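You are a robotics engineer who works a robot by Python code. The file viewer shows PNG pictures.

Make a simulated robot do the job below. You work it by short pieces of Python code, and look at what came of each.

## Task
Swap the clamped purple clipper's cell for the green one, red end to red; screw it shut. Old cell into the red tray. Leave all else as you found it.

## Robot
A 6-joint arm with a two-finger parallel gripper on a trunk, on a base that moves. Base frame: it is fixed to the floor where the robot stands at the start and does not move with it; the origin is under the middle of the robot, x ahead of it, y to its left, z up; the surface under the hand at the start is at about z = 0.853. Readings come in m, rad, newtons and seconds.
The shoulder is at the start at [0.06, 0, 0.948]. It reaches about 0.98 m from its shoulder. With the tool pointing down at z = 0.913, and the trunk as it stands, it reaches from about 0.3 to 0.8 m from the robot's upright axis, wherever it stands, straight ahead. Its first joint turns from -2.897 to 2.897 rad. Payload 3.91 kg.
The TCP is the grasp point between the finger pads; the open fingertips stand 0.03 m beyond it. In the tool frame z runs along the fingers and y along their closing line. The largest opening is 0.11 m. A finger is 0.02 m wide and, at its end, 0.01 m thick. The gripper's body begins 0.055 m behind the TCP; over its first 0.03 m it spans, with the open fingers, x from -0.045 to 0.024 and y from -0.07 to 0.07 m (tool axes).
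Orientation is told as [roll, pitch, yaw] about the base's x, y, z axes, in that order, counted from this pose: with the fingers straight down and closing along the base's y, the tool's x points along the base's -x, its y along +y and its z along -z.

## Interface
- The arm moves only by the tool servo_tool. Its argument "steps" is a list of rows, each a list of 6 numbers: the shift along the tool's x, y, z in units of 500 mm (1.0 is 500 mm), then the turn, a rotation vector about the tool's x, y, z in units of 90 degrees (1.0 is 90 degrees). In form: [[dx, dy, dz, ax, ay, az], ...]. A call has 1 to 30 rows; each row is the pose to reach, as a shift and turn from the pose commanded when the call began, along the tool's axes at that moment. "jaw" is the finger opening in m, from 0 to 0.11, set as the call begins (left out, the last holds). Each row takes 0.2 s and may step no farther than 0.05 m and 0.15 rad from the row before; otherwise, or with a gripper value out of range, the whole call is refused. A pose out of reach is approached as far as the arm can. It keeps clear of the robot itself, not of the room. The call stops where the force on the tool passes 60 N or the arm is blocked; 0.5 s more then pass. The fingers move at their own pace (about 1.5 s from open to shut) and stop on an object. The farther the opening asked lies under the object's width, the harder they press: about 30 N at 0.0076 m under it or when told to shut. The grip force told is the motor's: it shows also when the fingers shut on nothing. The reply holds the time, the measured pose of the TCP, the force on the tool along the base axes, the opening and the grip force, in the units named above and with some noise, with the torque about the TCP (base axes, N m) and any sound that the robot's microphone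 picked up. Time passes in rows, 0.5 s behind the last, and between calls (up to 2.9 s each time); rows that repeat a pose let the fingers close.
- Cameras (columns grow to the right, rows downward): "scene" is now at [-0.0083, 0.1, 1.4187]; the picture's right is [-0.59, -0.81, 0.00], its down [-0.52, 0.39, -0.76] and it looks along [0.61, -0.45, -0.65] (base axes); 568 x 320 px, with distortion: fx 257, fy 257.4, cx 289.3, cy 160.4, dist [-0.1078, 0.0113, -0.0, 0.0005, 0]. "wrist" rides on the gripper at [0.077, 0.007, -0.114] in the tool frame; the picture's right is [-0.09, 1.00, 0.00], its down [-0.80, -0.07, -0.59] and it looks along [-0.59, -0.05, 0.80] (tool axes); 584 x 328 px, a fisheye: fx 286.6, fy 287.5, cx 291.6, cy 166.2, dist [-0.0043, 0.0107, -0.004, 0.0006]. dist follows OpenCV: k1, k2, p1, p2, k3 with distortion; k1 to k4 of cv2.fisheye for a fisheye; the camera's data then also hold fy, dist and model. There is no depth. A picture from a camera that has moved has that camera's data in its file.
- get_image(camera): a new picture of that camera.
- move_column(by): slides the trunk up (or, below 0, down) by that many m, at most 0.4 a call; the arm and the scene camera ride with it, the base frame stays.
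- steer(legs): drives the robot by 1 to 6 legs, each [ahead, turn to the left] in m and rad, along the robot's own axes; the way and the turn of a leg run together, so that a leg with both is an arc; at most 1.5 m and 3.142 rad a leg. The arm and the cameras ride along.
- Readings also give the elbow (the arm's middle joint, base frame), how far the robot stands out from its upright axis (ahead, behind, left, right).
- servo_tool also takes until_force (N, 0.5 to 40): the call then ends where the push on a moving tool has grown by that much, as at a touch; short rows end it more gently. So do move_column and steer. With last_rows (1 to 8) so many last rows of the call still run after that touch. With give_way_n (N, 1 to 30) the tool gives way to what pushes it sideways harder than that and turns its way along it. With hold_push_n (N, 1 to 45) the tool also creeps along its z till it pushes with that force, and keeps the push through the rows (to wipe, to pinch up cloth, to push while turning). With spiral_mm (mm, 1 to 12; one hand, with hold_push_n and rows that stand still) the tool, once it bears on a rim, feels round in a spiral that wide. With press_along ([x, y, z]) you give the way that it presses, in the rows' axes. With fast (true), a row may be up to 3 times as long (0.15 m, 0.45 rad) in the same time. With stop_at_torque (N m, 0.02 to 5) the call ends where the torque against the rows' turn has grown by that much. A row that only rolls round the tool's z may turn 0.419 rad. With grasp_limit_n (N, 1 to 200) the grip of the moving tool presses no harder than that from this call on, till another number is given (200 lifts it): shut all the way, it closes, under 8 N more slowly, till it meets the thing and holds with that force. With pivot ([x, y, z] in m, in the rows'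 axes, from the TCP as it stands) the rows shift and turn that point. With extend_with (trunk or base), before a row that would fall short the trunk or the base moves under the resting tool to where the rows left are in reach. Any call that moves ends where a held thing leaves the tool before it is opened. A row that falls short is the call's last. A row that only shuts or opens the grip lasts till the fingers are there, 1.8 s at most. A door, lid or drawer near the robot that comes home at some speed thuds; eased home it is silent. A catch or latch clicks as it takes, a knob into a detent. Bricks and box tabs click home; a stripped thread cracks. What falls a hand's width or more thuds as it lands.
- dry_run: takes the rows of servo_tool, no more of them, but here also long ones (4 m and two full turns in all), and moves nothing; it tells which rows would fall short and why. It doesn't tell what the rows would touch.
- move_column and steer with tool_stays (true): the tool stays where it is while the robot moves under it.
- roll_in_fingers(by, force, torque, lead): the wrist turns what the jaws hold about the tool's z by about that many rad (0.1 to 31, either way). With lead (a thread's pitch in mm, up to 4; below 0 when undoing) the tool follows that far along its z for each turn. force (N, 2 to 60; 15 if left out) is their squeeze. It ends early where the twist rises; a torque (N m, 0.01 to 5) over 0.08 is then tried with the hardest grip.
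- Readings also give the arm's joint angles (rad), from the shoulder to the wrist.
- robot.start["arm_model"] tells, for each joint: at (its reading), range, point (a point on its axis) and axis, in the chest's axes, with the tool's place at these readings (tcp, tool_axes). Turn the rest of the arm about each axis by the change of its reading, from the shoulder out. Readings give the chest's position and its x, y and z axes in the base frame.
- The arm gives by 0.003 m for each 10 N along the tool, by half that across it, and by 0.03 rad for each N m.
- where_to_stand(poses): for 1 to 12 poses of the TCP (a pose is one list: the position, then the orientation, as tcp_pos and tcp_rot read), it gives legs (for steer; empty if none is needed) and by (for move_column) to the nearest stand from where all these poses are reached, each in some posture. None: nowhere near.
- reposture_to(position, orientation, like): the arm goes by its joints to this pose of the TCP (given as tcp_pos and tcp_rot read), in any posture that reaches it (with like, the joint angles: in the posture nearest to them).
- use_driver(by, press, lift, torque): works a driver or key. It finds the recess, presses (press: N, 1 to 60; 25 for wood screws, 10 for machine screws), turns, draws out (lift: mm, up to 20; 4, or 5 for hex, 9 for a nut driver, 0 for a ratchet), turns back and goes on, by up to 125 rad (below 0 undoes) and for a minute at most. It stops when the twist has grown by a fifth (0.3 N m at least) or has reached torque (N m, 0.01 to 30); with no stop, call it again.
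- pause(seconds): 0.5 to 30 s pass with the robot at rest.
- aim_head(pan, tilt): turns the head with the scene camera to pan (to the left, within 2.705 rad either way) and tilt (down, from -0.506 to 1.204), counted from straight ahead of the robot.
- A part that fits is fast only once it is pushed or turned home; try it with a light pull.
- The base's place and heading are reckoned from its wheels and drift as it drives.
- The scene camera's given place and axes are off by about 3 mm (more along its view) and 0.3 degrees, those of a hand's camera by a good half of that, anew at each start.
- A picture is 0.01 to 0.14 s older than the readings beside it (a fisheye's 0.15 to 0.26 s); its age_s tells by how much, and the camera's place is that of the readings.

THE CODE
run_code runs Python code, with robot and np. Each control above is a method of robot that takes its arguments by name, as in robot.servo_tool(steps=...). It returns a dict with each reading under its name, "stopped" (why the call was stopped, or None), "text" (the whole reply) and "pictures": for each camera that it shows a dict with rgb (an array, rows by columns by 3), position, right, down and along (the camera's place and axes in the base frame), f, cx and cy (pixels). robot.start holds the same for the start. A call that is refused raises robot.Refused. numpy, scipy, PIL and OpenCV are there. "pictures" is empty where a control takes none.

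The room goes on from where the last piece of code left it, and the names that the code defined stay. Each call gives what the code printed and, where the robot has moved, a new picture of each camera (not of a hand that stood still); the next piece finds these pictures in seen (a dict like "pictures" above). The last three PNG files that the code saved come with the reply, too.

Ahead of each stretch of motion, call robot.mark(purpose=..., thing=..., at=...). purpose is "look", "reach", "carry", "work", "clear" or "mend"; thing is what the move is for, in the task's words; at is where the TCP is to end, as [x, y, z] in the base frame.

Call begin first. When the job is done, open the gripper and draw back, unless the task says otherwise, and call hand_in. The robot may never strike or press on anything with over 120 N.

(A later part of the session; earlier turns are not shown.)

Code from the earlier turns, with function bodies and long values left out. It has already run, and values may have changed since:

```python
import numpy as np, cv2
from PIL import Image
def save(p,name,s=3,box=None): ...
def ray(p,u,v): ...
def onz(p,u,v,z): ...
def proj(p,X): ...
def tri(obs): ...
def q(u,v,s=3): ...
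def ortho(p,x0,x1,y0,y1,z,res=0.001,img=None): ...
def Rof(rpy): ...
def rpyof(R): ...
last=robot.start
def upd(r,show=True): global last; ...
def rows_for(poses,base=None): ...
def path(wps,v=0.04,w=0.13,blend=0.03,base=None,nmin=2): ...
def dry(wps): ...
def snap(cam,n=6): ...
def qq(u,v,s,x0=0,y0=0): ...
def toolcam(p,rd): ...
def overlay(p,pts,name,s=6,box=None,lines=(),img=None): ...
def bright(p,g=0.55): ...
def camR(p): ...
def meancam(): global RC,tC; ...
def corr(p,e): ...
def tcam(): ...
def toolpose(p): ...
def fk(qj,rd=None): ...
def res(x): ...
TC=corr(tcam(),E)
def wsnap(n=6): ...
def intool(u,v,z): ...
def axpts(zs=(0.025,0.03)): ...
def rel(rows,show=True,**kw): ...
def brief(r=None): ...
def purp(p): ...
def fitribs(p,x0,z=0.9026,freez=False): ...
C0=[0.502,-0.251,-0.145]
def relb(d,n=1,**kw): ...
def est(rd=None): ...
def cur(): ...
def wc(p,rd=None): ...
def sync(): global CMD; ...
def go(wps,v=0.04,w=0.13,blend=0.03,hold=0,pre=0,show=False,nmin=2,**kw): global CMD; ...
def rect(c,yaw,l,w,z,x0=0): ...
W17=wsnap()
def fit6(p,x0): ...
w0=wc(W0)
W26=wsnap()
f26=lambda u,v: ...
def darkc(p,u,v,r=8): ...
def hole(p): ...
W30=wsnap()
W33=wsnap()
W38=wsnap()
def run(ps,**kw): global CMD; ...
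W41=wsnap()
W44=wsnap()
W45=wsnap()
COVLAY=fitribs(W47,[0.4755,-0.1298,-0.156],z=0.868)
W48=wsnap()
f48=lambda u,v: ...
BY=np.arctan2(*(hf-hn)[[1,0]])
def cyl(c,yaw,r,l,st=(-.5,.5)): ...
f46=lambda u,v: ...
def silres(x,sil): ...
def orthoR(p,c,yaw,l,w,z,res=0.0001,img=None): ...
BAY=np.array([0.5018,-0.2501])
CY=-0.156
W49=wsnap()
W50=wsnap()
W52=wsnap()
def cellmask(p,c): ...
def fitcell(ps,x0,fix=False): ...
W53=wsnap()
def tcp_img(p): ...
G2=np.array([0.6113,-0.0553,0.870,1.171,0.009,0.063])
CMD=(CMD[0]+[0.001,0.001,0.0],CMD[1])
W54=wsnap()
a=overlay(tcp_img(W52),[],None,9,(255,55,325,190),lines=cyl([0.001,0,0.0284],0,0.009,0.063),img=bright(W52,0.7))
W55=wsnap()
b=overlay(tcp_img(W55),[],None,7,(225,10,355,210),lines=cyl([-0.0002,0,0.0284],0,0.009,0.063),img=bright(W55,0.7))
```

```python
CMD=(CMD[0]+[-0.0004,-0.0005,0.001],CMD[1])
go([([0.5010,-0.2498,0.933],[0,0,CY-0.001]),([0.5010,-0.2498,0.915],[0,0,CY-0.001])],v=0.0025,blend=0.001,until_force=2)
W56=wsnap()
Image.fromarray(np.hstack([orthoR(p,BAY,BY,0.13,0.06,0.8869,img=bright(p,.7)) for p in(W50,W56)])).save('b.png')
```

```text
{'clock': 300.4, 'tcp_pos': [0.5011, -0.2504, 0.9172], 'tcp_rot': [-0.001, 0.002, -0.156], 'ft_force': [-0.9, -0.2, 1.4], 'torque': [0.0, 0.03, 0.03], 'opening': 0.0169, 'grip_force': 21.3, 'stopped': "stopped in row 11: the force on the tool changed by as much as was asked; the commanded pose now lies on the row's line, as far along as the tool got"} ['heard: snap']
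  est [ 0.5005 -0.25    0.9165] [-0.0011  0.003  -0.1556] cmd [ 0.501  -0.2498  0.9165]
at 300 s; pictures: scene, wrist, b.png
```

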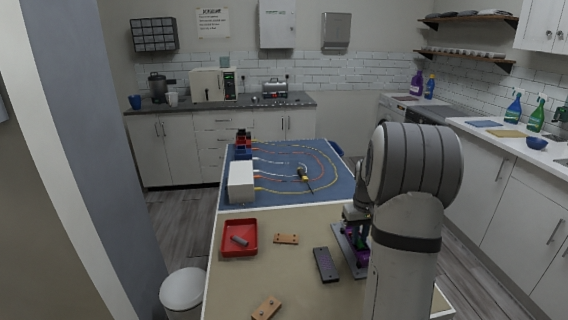

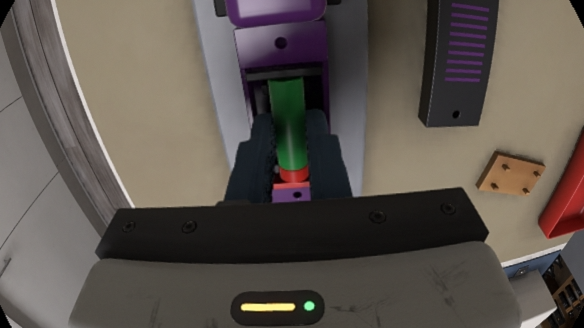

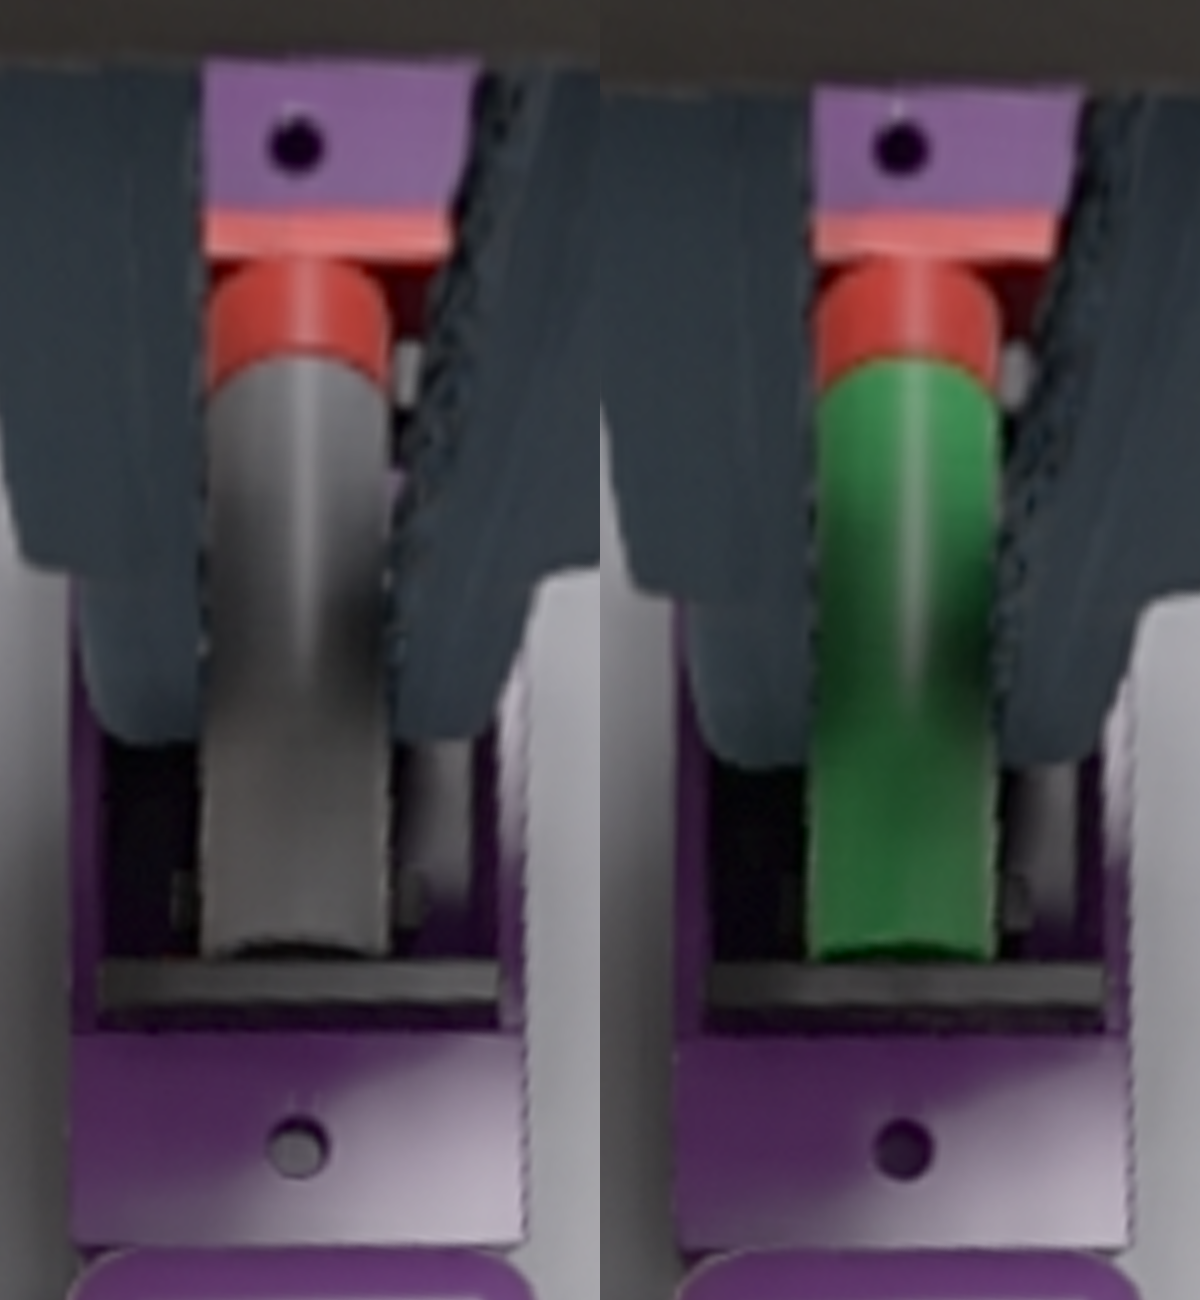

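```python
robot.mark(purpose='work',thing="the green cell",at=list(CMD[0]))
go([(CMD[0]-[0,0,0.003],CMD[1])],v=0.002,until_force=4)
robot.mark(purpose='clear',thing="the green cell",at=list(CMD[0]+[0,0,0.03]))
rel([[0]*6],False,jaw=0.0205);brief()
go([(CMD[0]+[0,0,0.024],CMD[1])],v=0.012)
W57=wsnap()
robot.mark(purpose='reach',thing="the clipper's cover",at=[COVLAY[0],COVLAY[1],0.8863])
go([(CMD[0]+[0,0.01,0.012],CMD[1]),([COVLAY[0],COVLAY[1],0.95],[0,0,-0.159]),([COVLAY[0],COVLAY[1],0.908],[0,0,-0.159])],v=0.025,blend=0.02,hold=1,jaw=0.058)
W58=wsnap();print(fitribs(W58,COVLAY,z=0.868))
Image.fromarray(np.hstack([orthoR(p,BAY,BY,0.13,0.06,0.8869,img=bright(p,.7)) for p in(W48,W57)])).save('b.png')
```

```text
{'clock': 301.5, 'tcp_pos': [0.5011, -0.2503, 0.9172], 'tcp_rot': [-0.001, 0.002, -0.156], 'ft_force': [-0.8, -0.9, 0.3], 'torque': [-0.02, 0.03, -0.01], 'opening': 0.0169, 'grip_force': 21.1, 'stopped': "stopped in row 3: the force on the tool changed by as much as was asked; the commanded pose now lies on the row's line, as far along as the tool got"} []
  est [ 0.5008 -0.2501  0.9165] [-0.0015  0.002  -0.1566] cmd [ 0.501  -0.2498  0.9165]
{'clock': 302.1, 'tcp_pos': [0.5016, -0.2504, 0.9173], 'tcp_rot': [-0.003, 0.004, -0.156], 'ft_force': [-2.8, -3.1, 0.2], 'mean force': [-1.97, -1.49, 0.87], 'torque': [-0.01, 0.05, 0.06], 'opening': 0.0189, 'grip_force': 0.1, 'stopped': None} []
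{'clock': 303.1, 'tcp_pos': [0.5015, -0.2478, 0.9415], 'tcp_rot': [-0.001, 0.002, -0.156], 'ft_force': [-0.7, 0.2, -0.2], 'torque': [0.03, -0.01, -0.01], 'opening': 0.0206, 'grip_force': 0.0, 'stopped': None} []
  est [ 0.5012 -0.2488  0.941 ] [-0.0015  0.002  -0.1567] cmd [ 0.501  -0.2498  0.9405]
{'clock': 305.4, 'tcp_pos': [0.4752, -0.1312, 0.9095], 'tcp_rot': [-0.001, 0.002, -0.156], 'ft_force': [0.6, -0.2, 0.0], 'torque': [0.02, 0.03, 0.01], 'opening': 0.0576, 'grip_force': 0.1, 'stopped': None} []
  est [ 0.4757 -0.131   0.9081] [-0.0009  0.0037 -0.1558] cmd [ 0.4752 -0.1293  0.908 ]
[ 0.4751 -0.1297 -0.159   0.868   0.823 ]
at 305 s; pictures: scene, wrist, b.png
```

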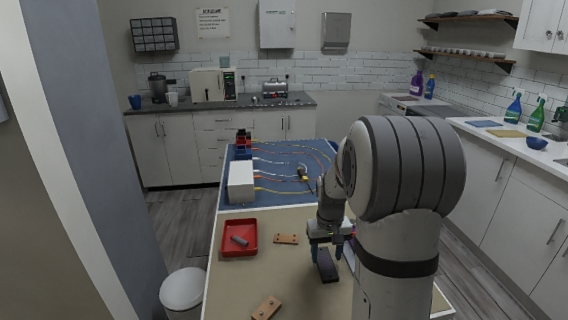

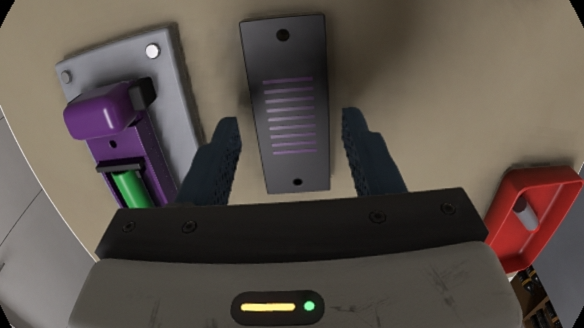

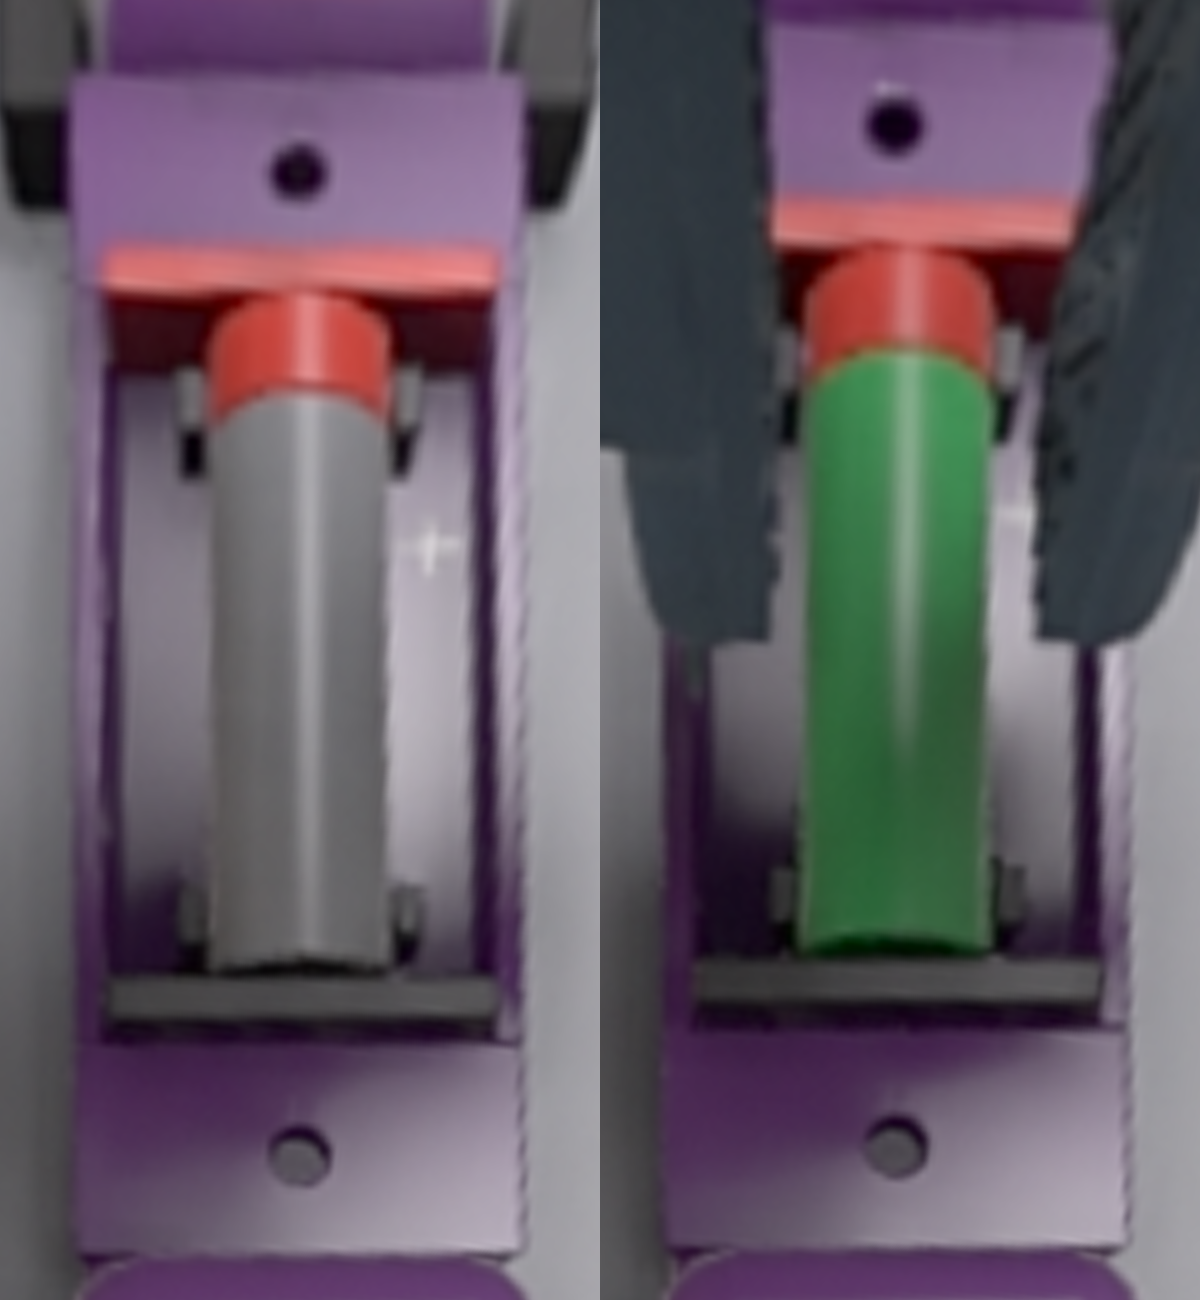

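```python
go([([0.4751,-0.1295,0.8865],[0,0,-0.160])],v=0.012,jaw=0.054)
rel([[0]*6],False,jaw=0.0,grasp_limit_n=20);brief()
W59=wsnap();f=fitribs(W59,COVLAY,z=0.868);p,R=cur();INH=R.T@(np.array([f[0],f[1],f[3]])-p);INY=f[2]-rpyof(R)[2];print(f,INH,INY,p)
for w in(W17,W33,W44):
    f=fitribs(w,C0);p,R=est(w['rd']);print(R.T@(np.array([f[0],f[1],f[3]])-p),f[2]-rpyof(R)[2],p)
CEN=np.array([0.5020,-0.2501]);BYAW=-0.1555
yaw=BYAW-INY-0.002;t=np.r_[CEN,0.9026]-Rof([0,0,yaw])@INH;print(t,yaw)
robot.mark(purpose='carry',thing="the clipper's cover",at=list(t))
go([(CMD[0]+[0,0,0.065],[0,0,yaw]),(t+[0,0,0.035],[0,0,yaw]),(t+[0,0,0.019],[0,0,yaw])],v=0.025,blend=0.02,hold=2)
W60=wsnap()
Image.fromarray(np.hstack([overlay(p,[],None,4,(190,0,390,210),img=bright(p,.7)) for p in(W45,W60)])).save('a.png')
```

```text
{'clock': 306.5, 'tcp_pos': [0.4756, -0.1302, 0.8854], 'tcp_rot': [-0.001, 0.004, -0.156], 'ft_force': [-0.3, -0.1, -1.3], 'torque': [-0.05, -0.03, 0.01], 'opening': 0.0539, 'grip_force': 0.0, 'stopped': None} []
  est [ 0.4756 -0.1308  0.8854] [-0.0014  0.0038 -0.1564] cmd [ 0.4751 -0.1295  0.8865]
{'clock': 307.4, 'tcp_pos': [0.4758, -0.1301, 0.8852], 'tcp_rot': [-0.001, 0.004, -0.156], 'ft_force': [0.4, 0.2, 0.3], 'mean force': [-0.03, 0.22, 0.14], 'torque': [-0.02, 0.03, 0.01], 'opening': 0.0455, 'grip_force': 17.3, 'stopped': None} []
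[ 0.4749 -0.1302 -0.1587  0.868   0.7414] [0.0003 0.0004 0.0167] -0.0023126696178395467 [ 0.4753 -0.1306  0.8847]
[-0.0004  0.0003  0.0191] 0.0044065339865881625 [ 0.502  -0.2509  0.9217]
[0.0006 0.0004 0.0188] 0.003977295930722824 [ 0.5021 -0.2511  0.9214]
[-0.0006  0.0003  0.0183] -0.002782590773224819 [ 0.5017 -0.2499  0.9209]
[ 0.5022 -0.2505  0.9193] -0.15518733038216045
{'clock': 310.1, 'tcp_pos': [0.5022, -0.2497, 0.9386], 'tcp_rot': [-0.001, 0.004, -0.156], 'ft_force': [0.2, 0.0, 0.6], 'mean force': [-0.01, -0.36, -0.53], 'torque': [-0.02, 0.02, 0.03], 'opening': 0.0452, 'grip_force': 17.2, 'stopped': None} []
  est [ 0.5026 -0.25    0.9381] [-0.001   0.0044 -0.1557] cmd [ 0.5022 -0.2505  0.9383]
at 310 s; pictures: scene, wrist, a.png
```

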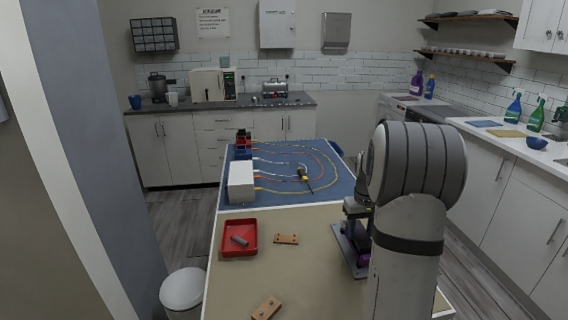

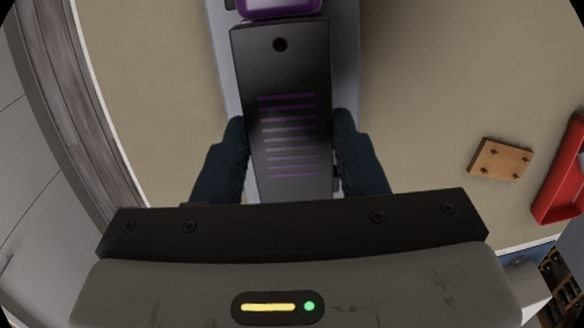

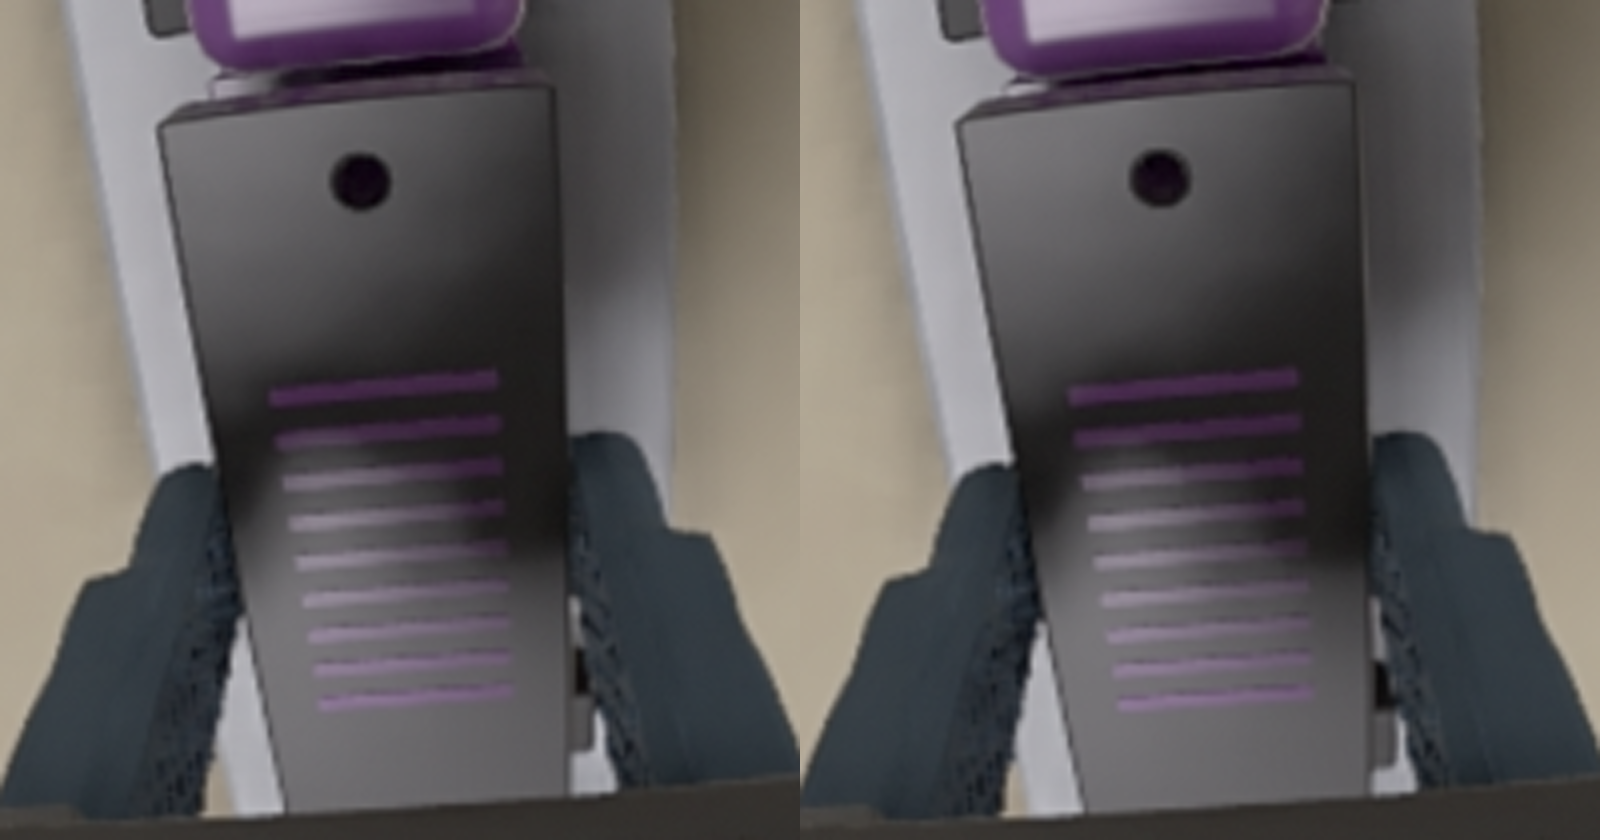

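```python
go([([0.5018,-0.2505,0.934],[0,0,yaw]),([0.5018,-0.2505,0.917],[0,0,yaw])],v=0.003,blend=0.001,until_force=2.5)
W61=wsnap();print(fitribs(W61,C0))
Image.fromarray(np.hstack([overlay(p,[],None,4,(190,0,390,210),img=bright(p,.7)) for p in(W44,W61)])).save('a.png')
```

```text
{'clock': 311.4, 'tcp_pos': [0.5023, -0.2493, 0.9341], 'tcp_rot': [-0.001, 0.004, -0.156], 'ft_force': [0.2, -1.3, -0.3], 'torque': [0.0, -0.04, -0.05], 'opening': 0.0452, 'grip_force': 17.8, 'stopped': "stopped in row 4: the force on the tool changed by as much as was asked; the commanded pose now lies on the row's line, as far along as the tool got"} []
  est [ 0.5021 -0.2505  0.9341] [-0.0012  0.004  -0.1567] cmd [ 0.5019 -0.2505  0.9341]
[ 0.4971 -0.2483 -0.1859  0.9026  0.2831]
at 311 s; pictures: scene, wrist, a.png
```

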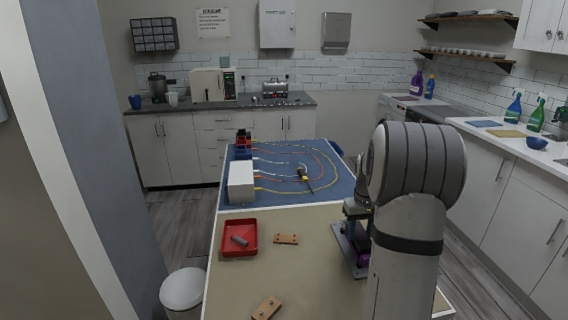

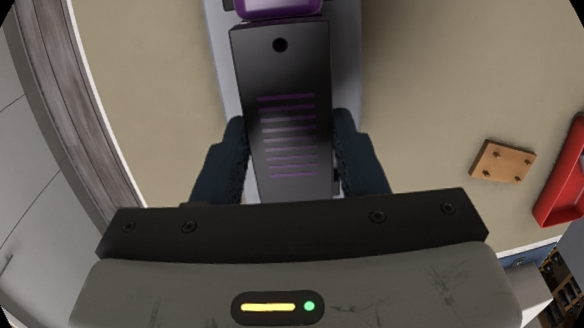

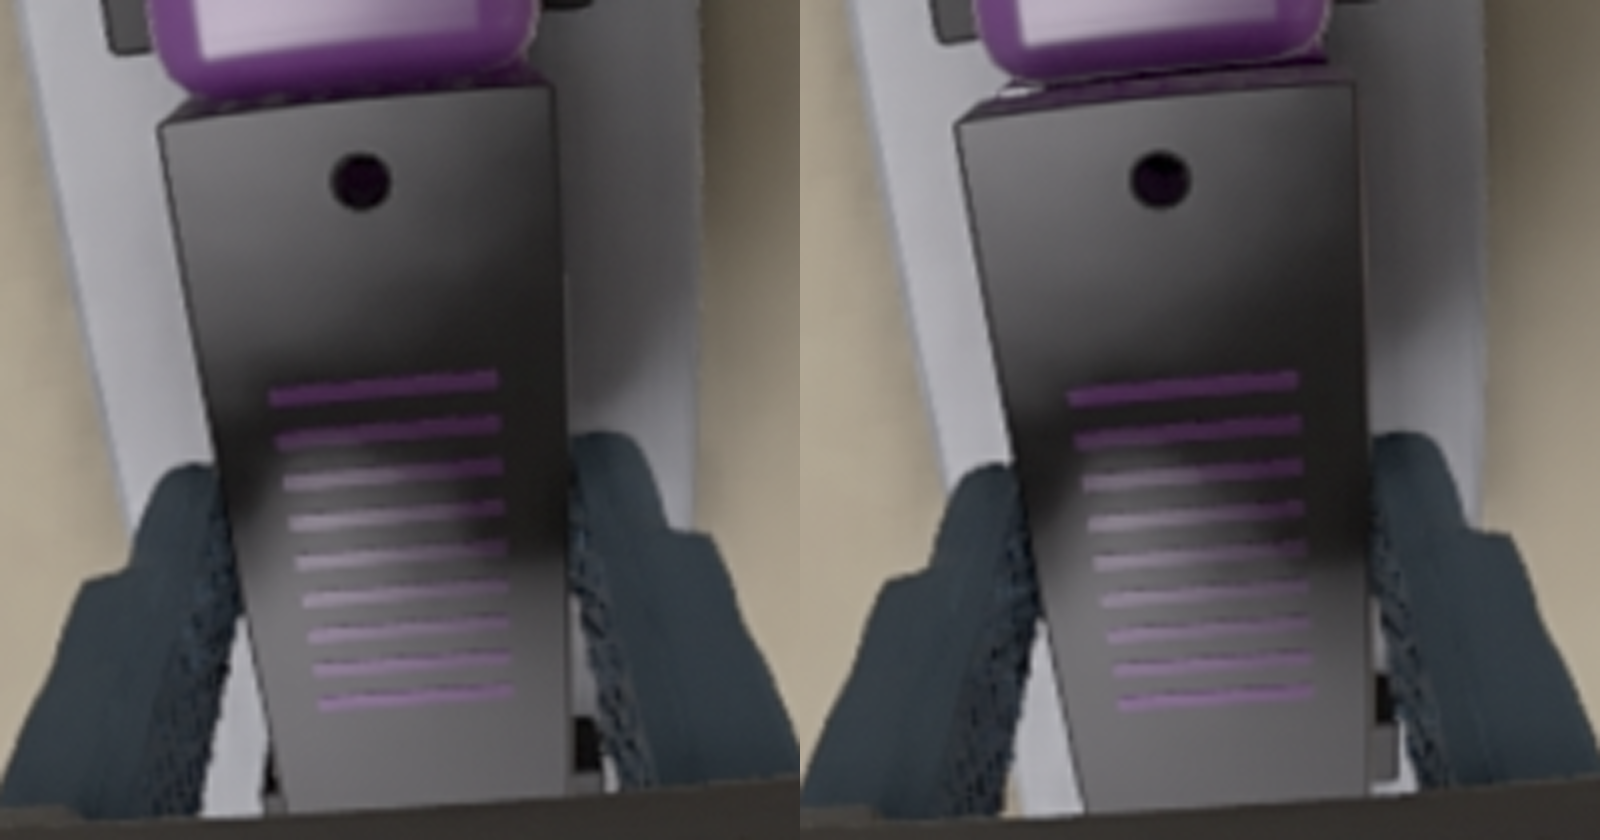

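```python
for w in(W44,W45,W59,W60,W61):
    p,R=est(w['rd']);c=p+R@[-0.0005,0.0003,0.0183];f=fitribs(w,[c[0],c[1],-0.157],z=c[2]);uv=darkc(w,280,45,11)
    print(f,R.T@(np.array([f[0],f[1],f[3]])-p),np.round(uv,2),intool(*uv,0.0186))
Image.fromarray(np.hstack([orthoR(p,BAY,BY,0.19,0.09,0.8869,0.0002,img=bright(p,.6)) for p in(W44,W55,W61)])).save('b.png')
Image.fromarray(np.vstack([overlay(p,[],None,12,(215,0,345,36),img=bright(p,.6)) for p in(W44,W60,W61)])).save('a.png')
```

```text
[ 0.5023 -0.2497 -0.1579  0.9026  0.7213] [-0.0006  0.0003  0.0183] [279.92  45.12] [0.0497 0.0001 0.0186]
[ 0.5029 -0.2507 -0.1586  0.9248  0.7144] [-0.0006  0.0003  0.0183] [279.91  45.14] [0.0497 0.0001 0.0186]
[ 0.4758 -0.1304 -0.1594  0.8664  0.7138] [-0.0006  0.0004  0.0183] [279.63  44.29] [ 0.0501 -0.      0.0186]
[ 0.5032 -0.2498 -0.1584  0.9198  0.6961] [-0.0006  0.0003  0.0183] [279.74  44.28] [0.0501 0.     0.0186]
[ 0.5027 -0.2504 -0.1596  0.9158  0.7339] [-0.0007  0.0002  0.0183] [279.69  44.69] [ 0.0499 -0.      0.0186]
at 311 s; pictures: b.png, a.png
```

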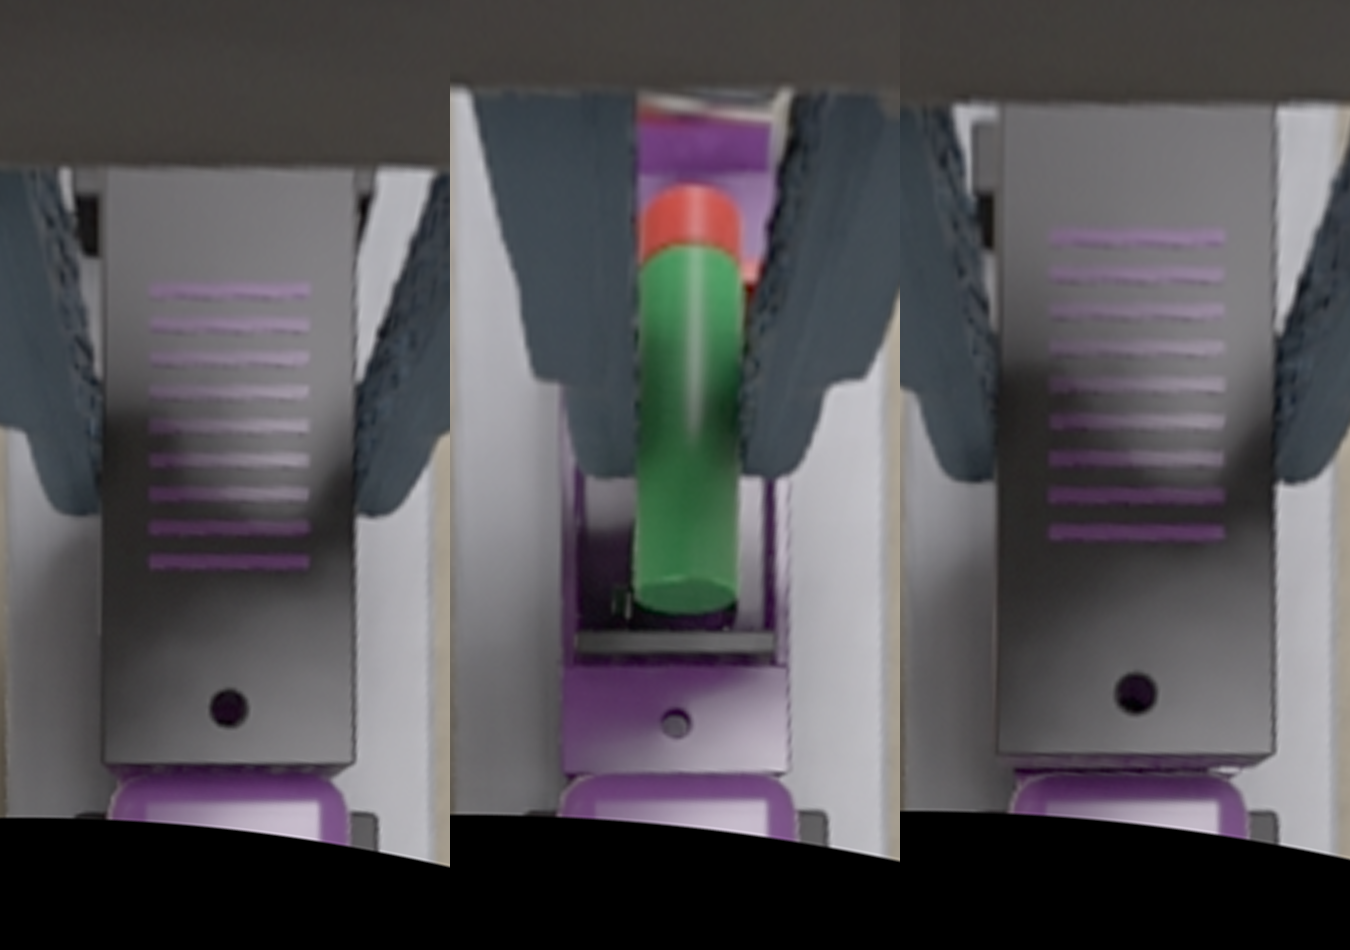

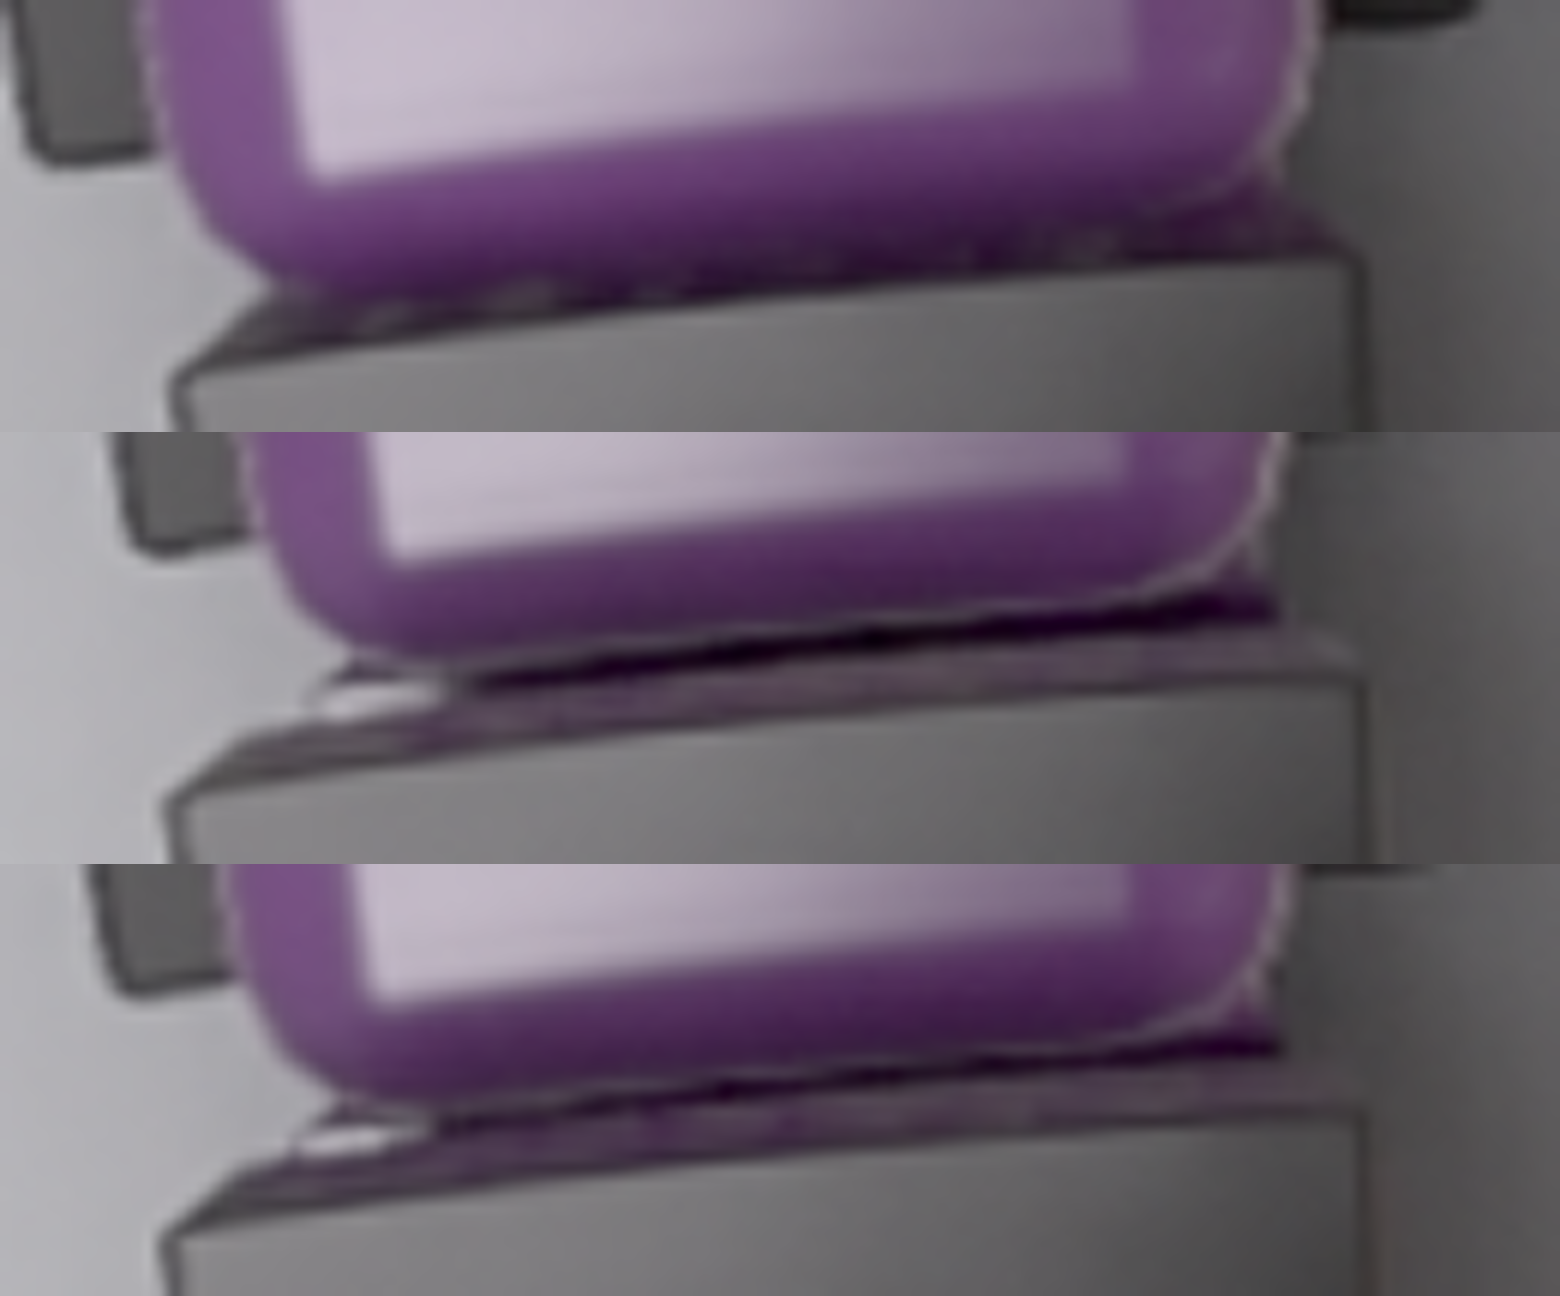

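```python
t=CMD[0]+[0.0009,0.0001,0.0003]
run([(t,CMD[1])]*2+[(t-[0,0,z],CMD[1]) for z in(0.001,0.003,0.005,0.007,0.009,0.011,0.013,0.015,0.017)],until_force=2.5)
W62=wsnap();print(darkc(W62,280,45,11))
Image.fromarray(np.vstack([overlay(p,[],None,12,(215,0,345,36),img=bright(p,.6)) for p in(W44,W61,W62)])).save('a.png')
```

```text
{'clock': 314.4, 'tcp_pos': [0.5038, -0.2501, 0.9207], 'tcp_rot': [-0.001, 0.002, -0.156], 'ft_force': [-1.4, -0.1, 1.4], 'torque': [-0.01, -0.09, -0.01], 'opening': 0.0452, 'grip_force': 17.1, 'stopped': "stopped in row 11: the force on the tool changed by as much as was asked; the commanded pose now lies on the row's line, as far along as the tool got"} []
  est [ 0.5033 -0.2502  0.9203] [-0.0015  0.002  -0.1556] cmd [ 0.5028 -0.2504  0.9203]
(np.float64(279.69749868015003), np.float64(44.68292627178718))
at 314 s; pictures: scene, wrist, a.png
```

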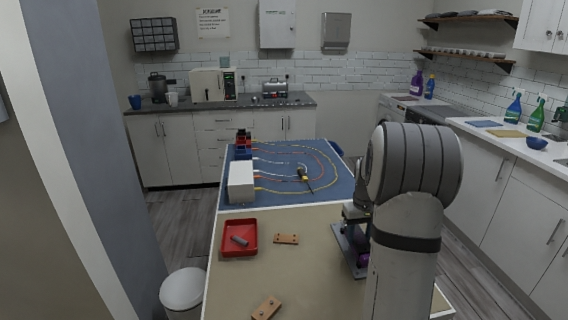

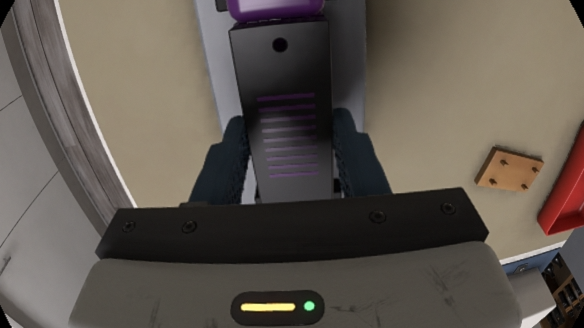

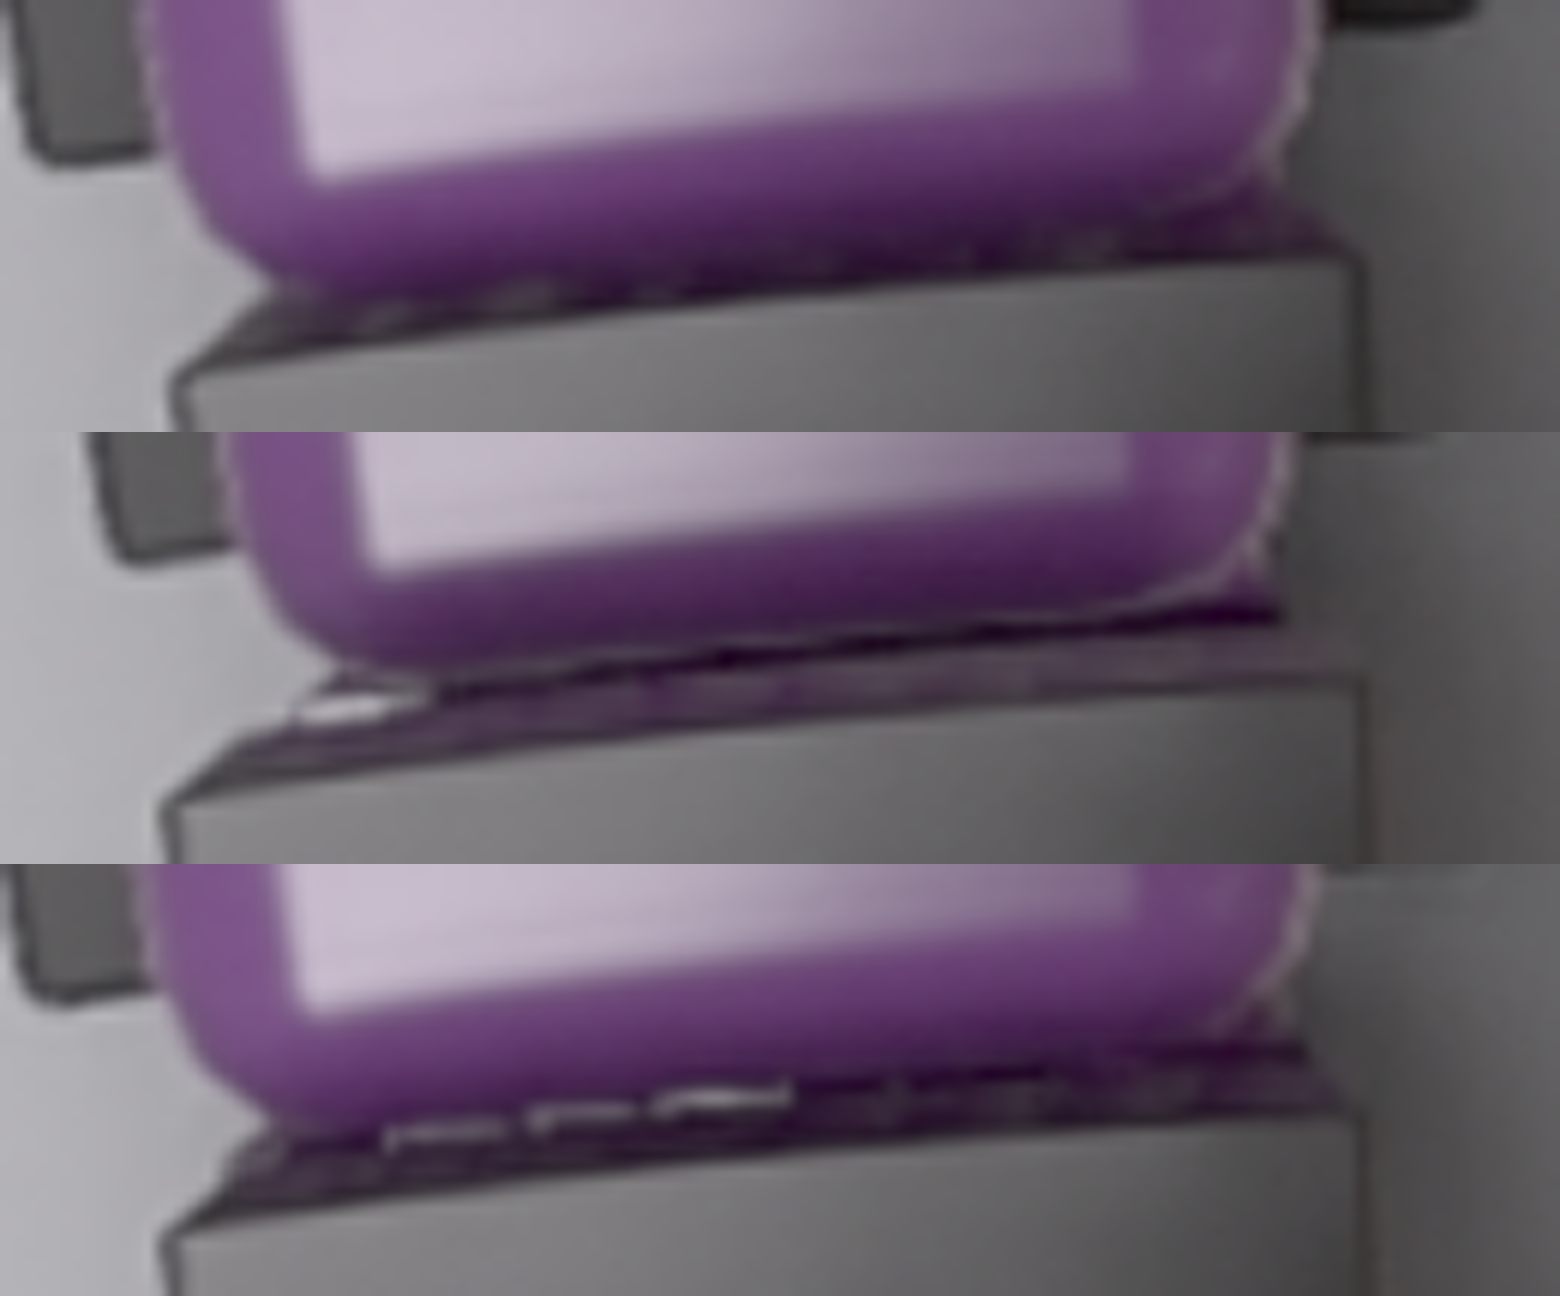

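```python
def reg(p,ref=None):
    # offset of static clamp/tail features (mm along, across) against a reference picture
    ref=ref or W50;out=[]
    for c,l,w,z in(((-0.066,-0.026),0.008,0.018,0.885),((-0.065,0.0),0.006,0.05,0.897)):
        cc=BAY+c[0]*np.array([np.cos(BY),np.sin(BY)])+c[1]*np.array([-np.sin(BY),np.cos(BY)])
        A=orthoR(ref,cc,BY,l*0.7,w,z,0.0001,img=ref['f32']);B=orthoR(p,cc,BY,l*0.7+0.005,w+0.005,z,0.0001,img=p['f32'])
        m=cv2.matchTemplate(B,A,cv2.TM_CCOEFF_NORMED);i,j=np.unravel_index(m.argmax(),m.shape);out.append(((m.shape[0]-1)/2-i,(m.shape[1]-1)/2-j,m.max()*10))
    return np.array(out)*0.1
def ab(X): 
    d=np.array(X[:2])-BAY;return np.array([d@[np.cos(BY),np.sin(BY)],d@[-np.sin(BY),np.cos(BY)]])*1000
for w in(W44,W62): print(ab(onz(w,*darkc(w,280,45,11),0.9023)),reg(w).ravel())
t=CMD[0]+[-0.0008,0.0003,0.0002]
run([(t,CMD[1])]*2)
W63=wsnap();w=W63;print(ab(onz(w,*darkc(w,280,45,11),0.9023)),reg(w).ravel(),fitribs(w,C0))
Image.fromarray(np.vstack([overlay(p,[],None,12,(215,0,345,36),img=bright(p,.6)) for p in(W44,W62,W63)])).save('a.png')
```

```text
[-49.8463   0.2637] [-0.3    -0.4     0.997  -0.3    -0.5     0.9917]
[-48.565    0.0966] [ 0.     -0.6     0.997   0.     -0.6     0.9885]
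{'clock': 314.9, 'tcp_pos': [0.5031, -0.2499, 0.9198], 'tcp_rot': [-0.001, 0.004, -0.156], 'ft_force': [0.6, 0.9, -0.2], 'torque': [-0.02, 0.02, 0.06], 'opening': 0.0452, 'grip_force': 17.5, 'stopped': None} []
  est [ 0.5033 -0.2494  0.9206] [-0.001   0.0044 -0.1556] cmd [ 0.502  -0.2501  0.9205]
[-48.5845   0.8862] [-0.1     0.2     0.9964  0.      0.2     0.9877] [ 0.5038 -0.2493 -0.1582  0.9026  0.7421]
at 315 s; pictures: scene, wrist, a.png
```

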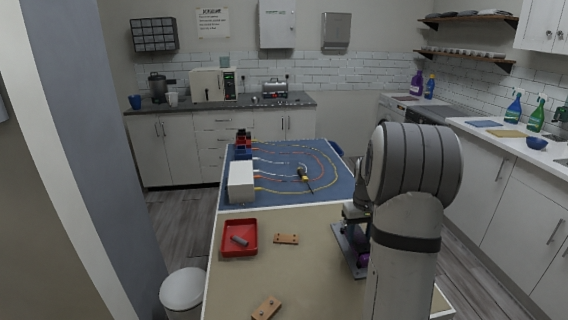

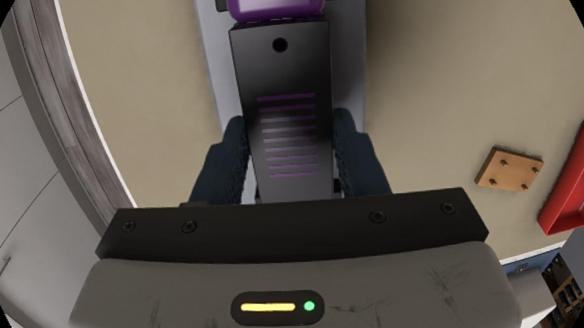

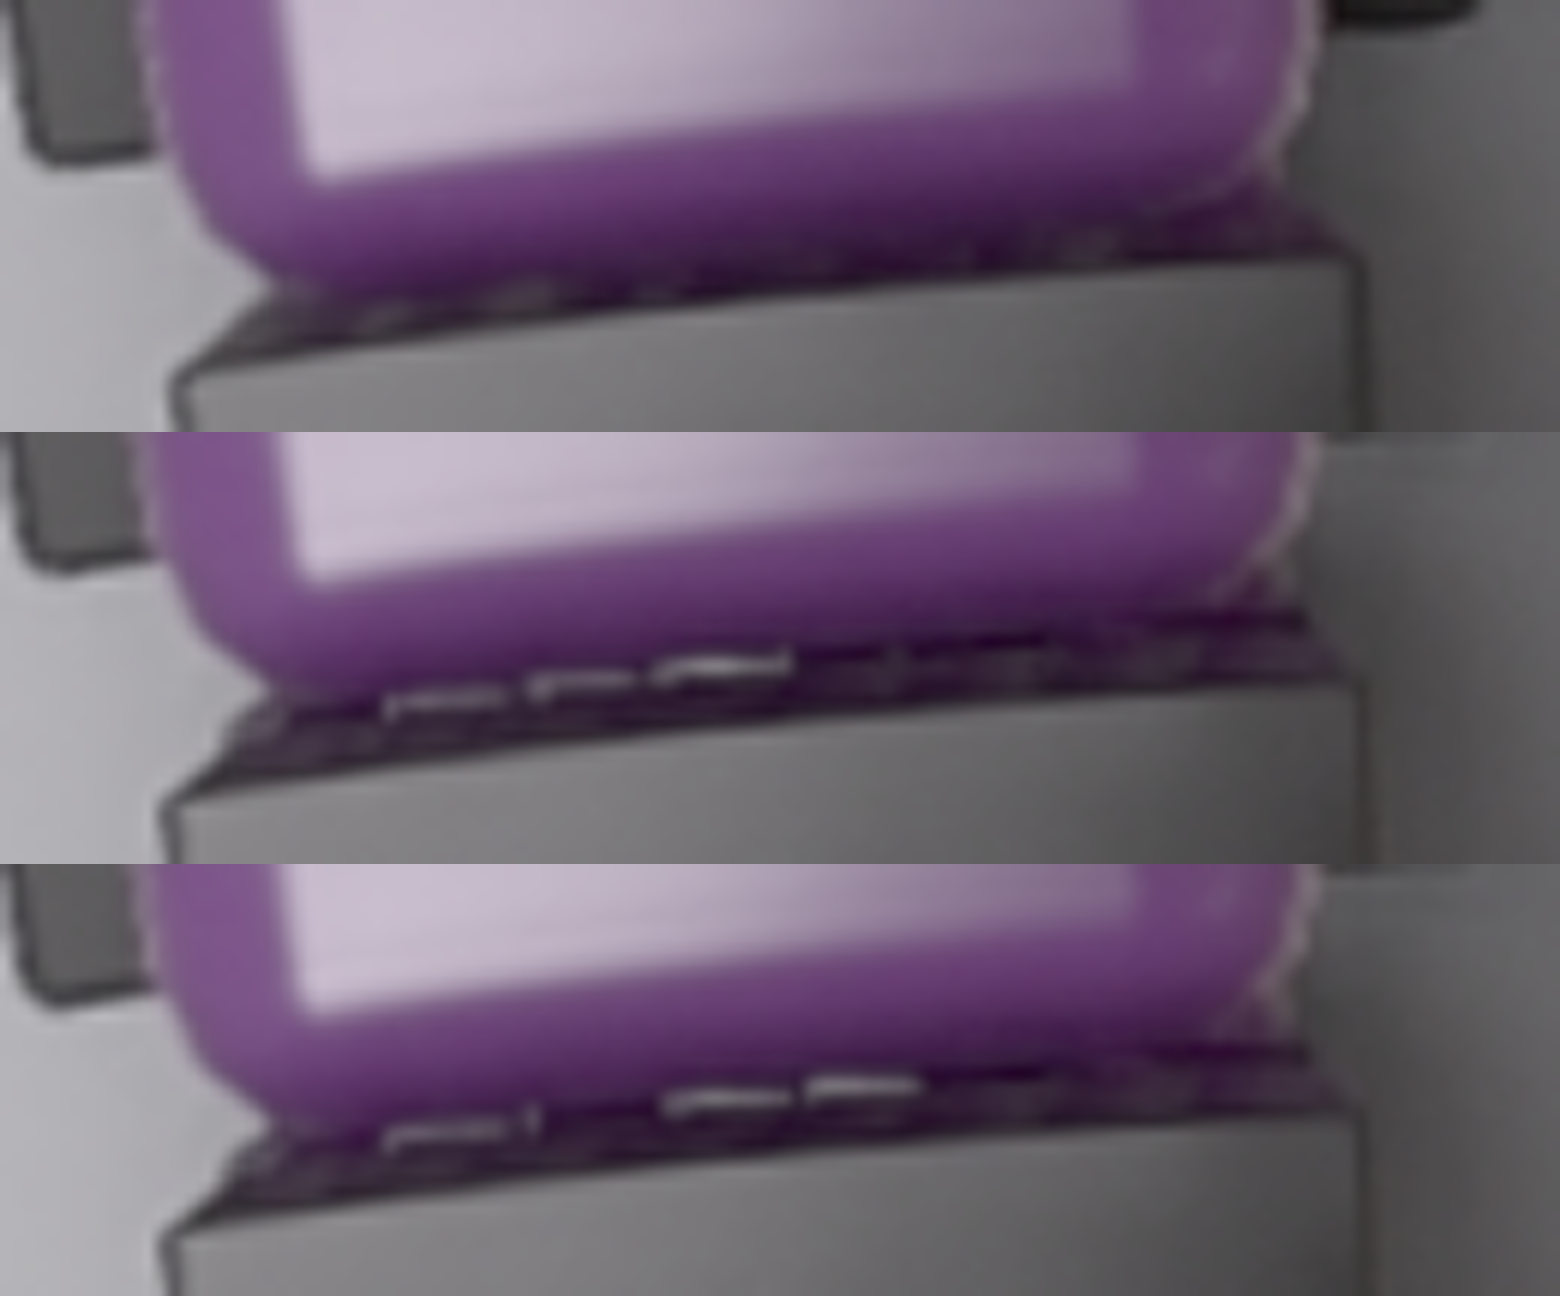

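```python
t=CMD[0]+[-0.0007,-0.0003,0.0003]
run([(t,CMD[1])]*2)
W63=wsnap();w=W63;rg=reg(w);print(ab(onz(w,*darkc(w,280,45,11),0.9023))-rg[:,:2].mean(0),rg.ravel(),fitribs(w,C0))
```

```text
{'clock': 315.4, 'tcp_pos': [0.5019, -0.2505, 0.9202], 'tcp_rot': [-0.001, 0.002, -0.156], 'ft_force': [1.0, 0.2, -0.2], 'torque': [0.0, -0.04, 0.0], 'opening': 0.0452, 'grip_force': 17.2, 'stopped': None} []
  est [ 0.502  -0.2507  0.92  ] [-0.001   0.0034 -0.1556] cmd [ 0.5013 -0.2504  0.9208]
[-48.6548   0.5068] [-1.2    -1.      0.9954 -1.2    -1.1     0.9876] [ 0.5021 -0.2505 -0.1587  0.9026  0.7503]
at 315 s; pictures: scene, wrist
```

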